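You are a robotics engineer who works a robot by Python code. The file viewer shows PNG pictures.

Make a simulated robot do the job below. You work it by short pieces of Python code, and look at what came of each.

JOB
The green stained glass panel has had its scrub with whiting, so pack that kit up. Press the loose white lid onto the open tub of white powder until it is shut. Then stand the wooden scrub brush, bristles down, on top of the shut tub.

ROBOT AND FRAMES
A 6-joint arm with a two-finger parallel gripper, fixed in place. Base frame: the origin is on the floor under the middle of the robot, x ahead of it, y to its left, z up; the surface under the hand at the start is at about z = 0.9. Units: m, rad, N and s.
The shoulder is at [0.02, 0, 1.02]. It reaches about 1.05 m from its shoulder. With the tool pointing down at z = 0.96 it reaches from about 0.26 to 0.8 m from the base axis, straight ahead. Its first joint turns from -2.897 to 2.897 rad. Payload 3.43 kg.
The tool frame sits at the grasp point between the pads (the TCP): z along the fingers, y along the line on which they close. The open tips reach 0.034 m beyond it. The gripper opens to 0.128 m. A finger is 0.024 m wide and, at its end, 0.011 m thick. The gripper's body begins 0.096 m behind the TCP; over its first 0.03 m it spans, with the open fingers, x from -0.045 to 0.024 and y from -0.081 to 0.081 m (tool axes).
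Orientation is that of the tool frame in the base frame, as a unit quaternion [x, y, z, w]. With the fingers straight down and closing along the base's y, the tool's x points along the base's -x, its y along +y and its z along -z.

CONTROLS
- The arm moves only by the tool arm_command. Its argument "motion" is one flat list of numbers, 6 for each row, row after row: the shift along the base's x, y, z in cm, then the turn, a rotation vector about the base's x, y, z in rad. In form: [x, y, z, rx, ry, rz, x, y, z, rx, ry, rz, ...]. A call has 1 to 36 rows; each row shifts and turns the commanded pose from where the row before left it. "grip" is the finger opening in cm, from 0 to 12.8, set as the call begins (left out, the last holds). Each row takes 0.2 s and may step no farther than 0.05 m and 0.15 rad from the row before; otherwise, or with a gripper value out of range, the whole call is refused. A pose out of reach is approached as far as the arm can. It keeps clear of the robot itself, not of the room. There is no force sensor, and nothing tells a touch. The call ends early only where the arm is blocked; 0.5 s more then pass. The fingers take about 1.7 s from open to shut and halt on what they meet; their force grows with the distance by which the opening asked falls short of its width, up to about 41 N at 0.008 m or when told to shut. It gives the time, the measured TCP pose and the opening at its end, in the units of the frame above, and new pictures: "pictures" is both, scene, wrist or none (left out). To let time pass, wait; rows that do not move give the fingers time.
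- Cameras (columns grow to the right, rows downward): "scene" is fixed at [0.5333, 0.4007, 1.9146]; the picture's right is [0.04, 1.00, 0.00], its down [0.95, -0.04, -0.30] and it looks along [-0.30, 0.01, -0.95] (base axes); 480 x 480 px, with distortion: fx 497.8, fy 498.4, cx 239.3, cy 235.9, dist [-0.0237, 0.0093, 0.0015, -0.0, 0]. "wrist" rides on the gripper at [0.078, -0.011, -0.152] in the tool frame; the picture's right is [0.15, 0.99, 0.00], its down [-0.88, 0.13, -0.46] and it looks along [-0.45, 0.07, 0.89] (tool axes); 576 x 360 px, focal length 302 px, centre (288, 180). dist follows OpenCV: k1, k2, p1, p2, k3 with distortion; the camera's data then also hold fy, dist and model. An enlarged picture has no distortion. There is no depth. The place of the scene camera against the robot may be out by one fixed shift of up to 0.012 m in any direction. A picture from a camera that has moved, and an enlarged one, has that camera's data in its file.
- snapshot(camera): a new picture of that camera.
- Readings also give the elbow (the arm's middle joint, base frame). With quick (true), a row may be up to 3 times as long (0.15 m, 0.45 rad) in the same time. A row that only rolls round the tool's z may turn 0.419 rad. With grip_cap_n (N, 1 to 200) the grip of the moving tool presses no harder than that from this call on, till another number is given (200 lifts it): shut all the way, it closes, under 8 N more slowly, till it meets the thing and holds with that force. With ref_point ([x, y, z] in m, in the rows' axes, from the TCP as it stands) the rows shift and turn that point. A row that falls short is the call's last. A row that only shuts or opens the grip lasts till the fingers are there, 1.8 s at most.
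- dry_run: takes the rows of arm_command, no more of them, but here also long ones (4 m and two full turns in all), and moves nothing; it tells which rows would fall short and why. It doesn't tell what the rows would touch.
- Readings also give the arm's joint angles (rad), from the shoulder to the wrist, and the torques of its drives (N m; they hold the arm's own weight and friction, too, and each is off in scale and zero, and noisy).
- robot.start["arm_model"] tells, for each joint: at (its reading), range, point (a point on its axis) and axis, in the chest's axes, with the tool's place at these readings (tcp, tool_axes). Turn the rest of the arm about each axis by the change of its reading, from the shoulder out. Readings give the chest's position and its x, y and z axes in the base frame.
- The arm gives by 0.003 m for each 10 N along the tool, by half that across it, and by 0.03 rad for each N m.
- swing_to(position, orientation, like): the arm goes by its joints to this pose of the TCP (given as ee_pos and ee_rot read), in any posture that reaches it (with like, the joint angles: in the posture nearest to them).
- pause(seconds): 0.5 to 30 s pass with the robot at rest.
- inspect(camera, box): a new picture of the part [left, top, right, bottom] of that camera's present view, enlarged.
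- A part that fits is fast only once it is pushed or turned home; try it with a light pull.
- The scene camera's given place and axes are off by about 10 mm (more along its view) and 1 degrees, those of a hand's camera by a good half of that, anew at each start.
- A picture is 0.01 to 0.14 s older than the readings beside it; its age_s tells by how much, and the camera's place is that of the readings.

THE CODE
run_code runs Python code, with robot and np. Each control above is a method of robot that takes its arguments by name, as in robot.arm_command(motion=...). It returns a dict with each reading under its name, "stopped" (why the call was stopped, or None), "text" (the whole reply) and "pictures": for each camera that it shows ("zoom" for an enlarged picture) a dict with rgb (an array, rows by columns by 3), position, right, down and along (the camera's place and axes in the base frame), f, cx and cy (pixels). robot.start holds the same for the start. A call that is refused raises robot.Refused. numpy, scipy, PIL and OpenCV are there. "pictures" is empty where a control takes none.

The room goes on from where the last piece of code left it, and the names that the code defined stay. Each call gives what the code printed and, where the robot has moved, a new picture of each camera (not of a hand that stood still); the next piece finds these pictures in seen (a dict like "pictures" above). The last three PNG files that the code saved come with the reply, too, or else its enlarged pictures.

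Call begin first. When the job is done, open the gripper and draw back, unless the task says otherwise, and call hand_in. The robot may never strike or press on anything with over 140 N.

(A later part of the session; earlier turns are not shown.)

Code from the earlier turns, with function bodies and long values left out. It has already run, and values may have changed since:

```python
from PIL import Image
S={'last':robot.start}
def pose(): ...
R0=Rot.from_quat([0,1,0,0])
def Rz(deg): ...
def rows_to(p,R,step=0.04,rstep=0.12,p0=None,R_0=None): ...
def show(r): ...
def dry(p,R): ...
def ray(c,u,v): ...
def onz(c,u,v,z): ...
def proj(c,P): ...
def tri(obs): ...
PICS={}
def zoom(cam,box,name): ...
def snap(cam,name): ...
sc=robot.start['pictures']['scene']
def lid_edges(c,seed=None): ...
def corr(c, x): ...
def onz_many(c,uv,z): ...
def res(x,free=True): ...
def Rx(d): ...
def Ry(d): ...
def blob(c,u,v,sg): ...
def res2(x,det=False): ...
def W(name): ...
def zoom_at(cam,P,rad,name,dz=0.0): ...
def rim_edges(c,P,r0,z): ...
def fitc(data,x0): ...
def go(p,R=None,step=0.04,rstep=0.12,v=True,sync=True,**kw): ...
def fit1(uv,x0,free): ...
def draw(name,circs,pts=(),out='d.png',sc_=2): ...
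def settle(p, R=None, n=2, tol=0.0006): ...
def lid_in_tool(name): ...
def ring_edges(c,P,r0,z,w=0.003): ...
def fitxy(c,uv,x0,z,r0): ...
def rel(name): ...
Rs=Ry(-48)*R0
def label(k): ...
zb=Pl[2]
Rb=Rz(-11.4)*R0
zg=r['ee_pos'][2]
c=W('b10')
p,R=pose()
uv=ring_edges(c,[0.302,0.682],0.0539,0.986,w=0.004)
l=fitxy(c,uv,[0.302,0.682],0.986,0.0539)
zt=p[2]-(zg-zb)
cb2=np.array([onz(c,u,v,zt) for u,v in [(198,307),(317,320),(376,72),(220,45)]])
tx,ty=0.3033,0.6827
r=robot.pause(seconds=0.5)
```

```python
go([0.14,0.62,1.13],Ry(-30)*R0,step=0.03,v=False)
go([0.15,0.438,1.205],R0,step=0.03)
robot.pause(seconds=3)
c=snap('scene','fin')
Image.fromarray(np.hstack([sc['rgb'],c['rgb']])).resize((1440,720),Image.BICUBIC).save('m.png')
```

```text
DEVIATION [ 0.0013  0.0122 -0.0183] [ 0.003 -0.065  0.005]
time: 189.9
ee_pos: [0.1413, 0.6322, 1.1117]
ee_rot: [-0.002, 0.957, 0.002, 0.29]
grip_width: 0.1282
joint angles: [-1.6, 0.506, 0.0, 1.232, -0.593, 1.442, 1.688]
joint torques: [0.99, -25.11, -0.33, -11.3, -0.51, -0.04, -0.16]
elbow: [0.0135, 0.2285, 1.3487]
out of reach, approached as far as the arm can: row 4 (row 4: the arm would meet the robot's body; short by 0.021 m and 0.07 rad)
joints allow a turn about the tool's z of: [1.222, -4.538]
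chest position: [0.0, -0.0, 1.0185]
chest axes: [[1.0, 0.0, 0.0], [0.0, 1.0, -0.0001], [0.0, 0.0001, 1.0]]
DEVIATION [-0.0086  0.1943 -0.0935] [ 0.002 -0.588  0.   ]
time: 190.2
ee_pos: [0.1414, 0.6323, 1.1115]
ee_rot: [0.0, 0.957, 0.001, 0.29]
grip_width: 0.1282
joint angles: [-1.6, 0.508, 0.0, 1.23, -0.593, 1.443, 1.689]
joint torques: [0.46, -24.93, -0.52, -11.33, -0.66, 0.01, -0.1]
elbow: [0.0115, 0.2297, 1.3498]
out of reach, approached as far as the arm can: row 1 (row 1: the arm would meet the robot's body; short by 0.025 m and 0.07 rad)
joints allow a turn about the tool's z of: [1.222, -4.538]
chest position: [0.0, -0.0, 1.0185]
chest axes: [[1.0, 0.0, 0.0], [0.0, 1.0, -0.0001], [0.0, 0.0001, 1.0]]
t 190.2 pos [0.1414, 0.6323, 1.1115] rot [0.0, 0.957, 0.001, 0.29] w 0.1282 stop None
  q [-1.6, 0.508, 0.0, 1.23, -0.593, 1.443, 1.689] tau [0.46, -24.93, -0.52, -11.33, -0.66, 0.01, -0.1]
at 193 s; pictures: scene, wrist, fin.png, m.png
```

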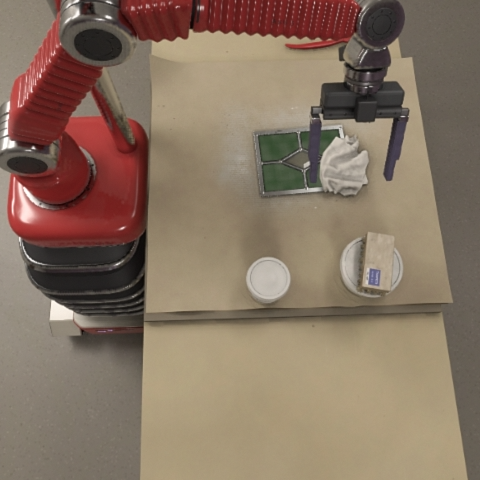

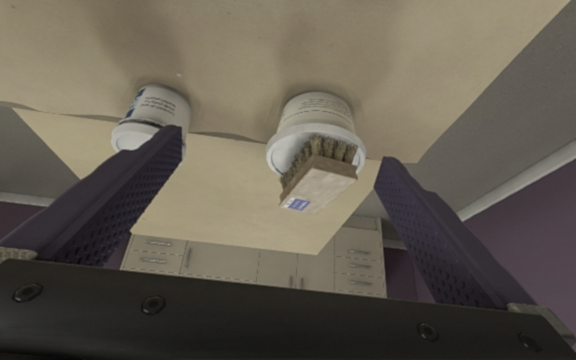

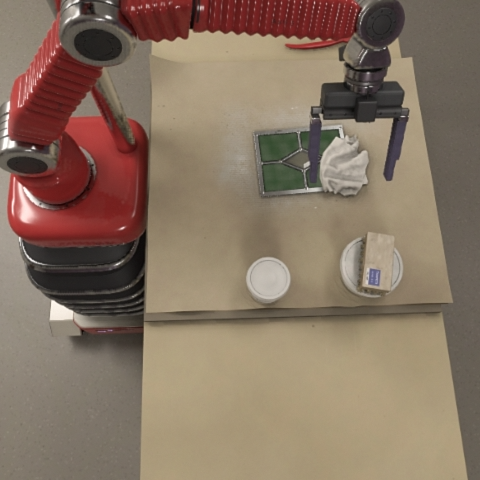

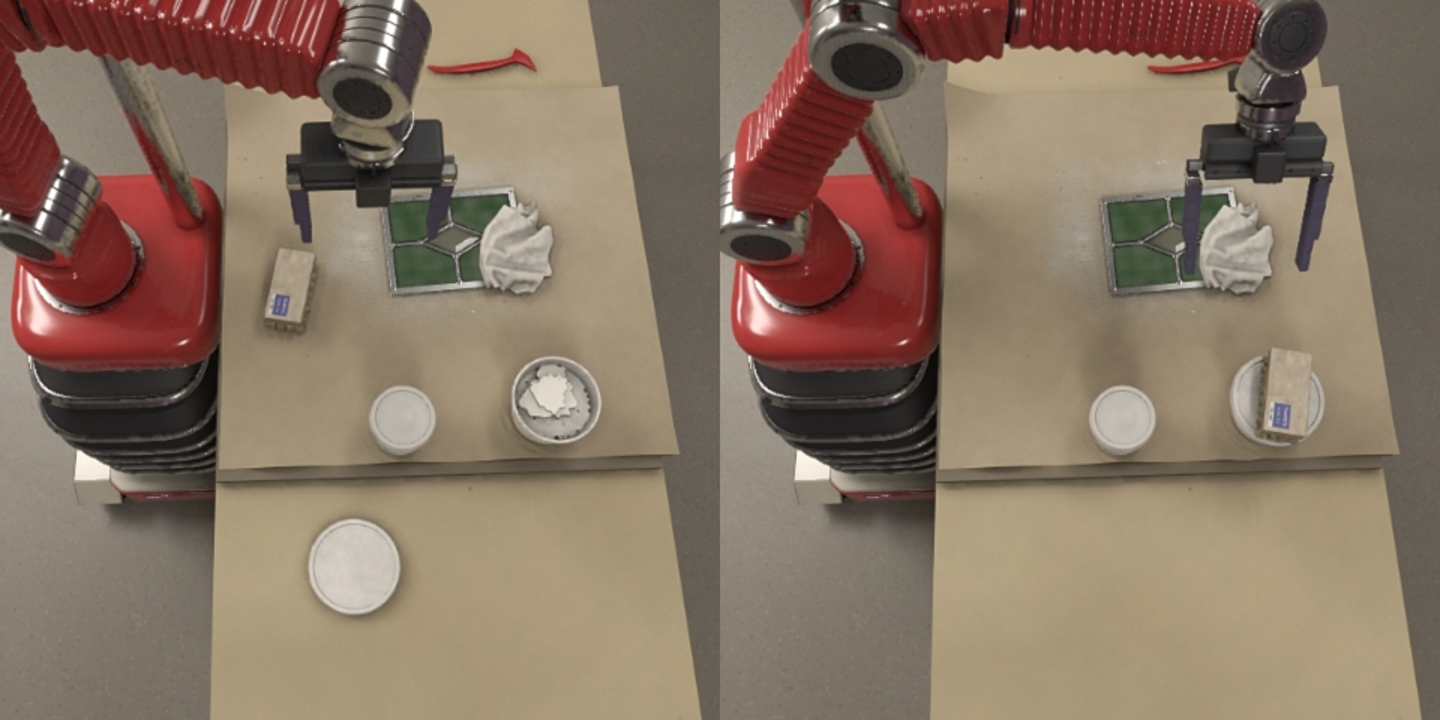

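```python
dry([0.17,0.62,1.125],R0)
go([0.17,0.62,1.125],R0,step=0.02)
dry([0.16,0.44,1.205],R0)
go([0.16,0.44,1.205],R0,step=0.03)
r=robot.pause(seconds=2); show(r)
zoom('scene',[325,220,420,315],'s5')
print(np.abs(PICS['s5']['rgb'].astype(float)-PICS['s4']['rgb']).mean())
```

```text
every row is in reach
t 194.7 pos [0.1678, 0.6183, 1.124] rot [-0.002, 1.0, -0.001, -0.002] w 0.1282 stop None
  q [-1.337, 0.524, 0.0, 1.068, 0.002, 1.553, 1.332] tau [0.48, -25.22, -0.56, -11.32, 0.04, -0.11, -0.1]
every row is in reach
t 196.7 pos [0.1568, 0.4382, 1.2038] rot [-0.001, 1.0, -0.001, -0.001] w 0.1282 stop None
  q [-1.271, 0.044, 0.0, 1.531, 0.0, 1.569, 1.267] tau [0.42, -14.89, -0.51, -11.4, 0.03, -0.12, -0.13]
t 198.7 pos [0.1569, 0.4383, 1.2043] rot [-0.001, 1.0, -0.001, -0.001] w 0.1282 stop None
  q [-1.271, 0.044, 0.0, 1.527, 0.0, 1.571, 1.267] tau [0.75, -14.39, -0.39, -11.02, 0.12, -0.15, -0.13]
3.3314091435185187
at 199 s; pictures: scene, wrist, s5.png
```

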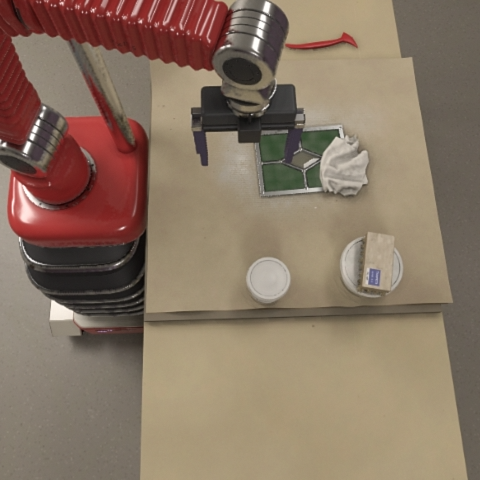

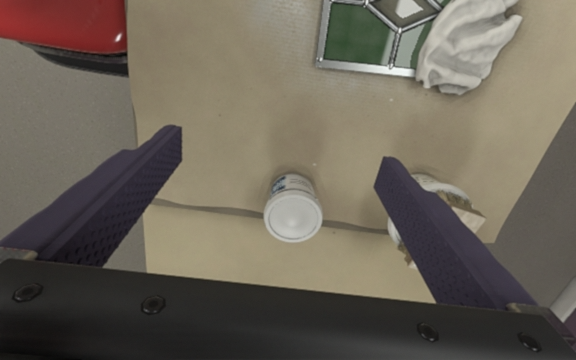

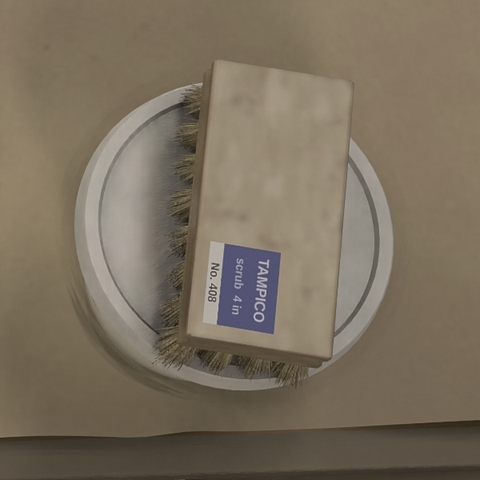

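Request:
hand_in()

```text
Handed in.
```

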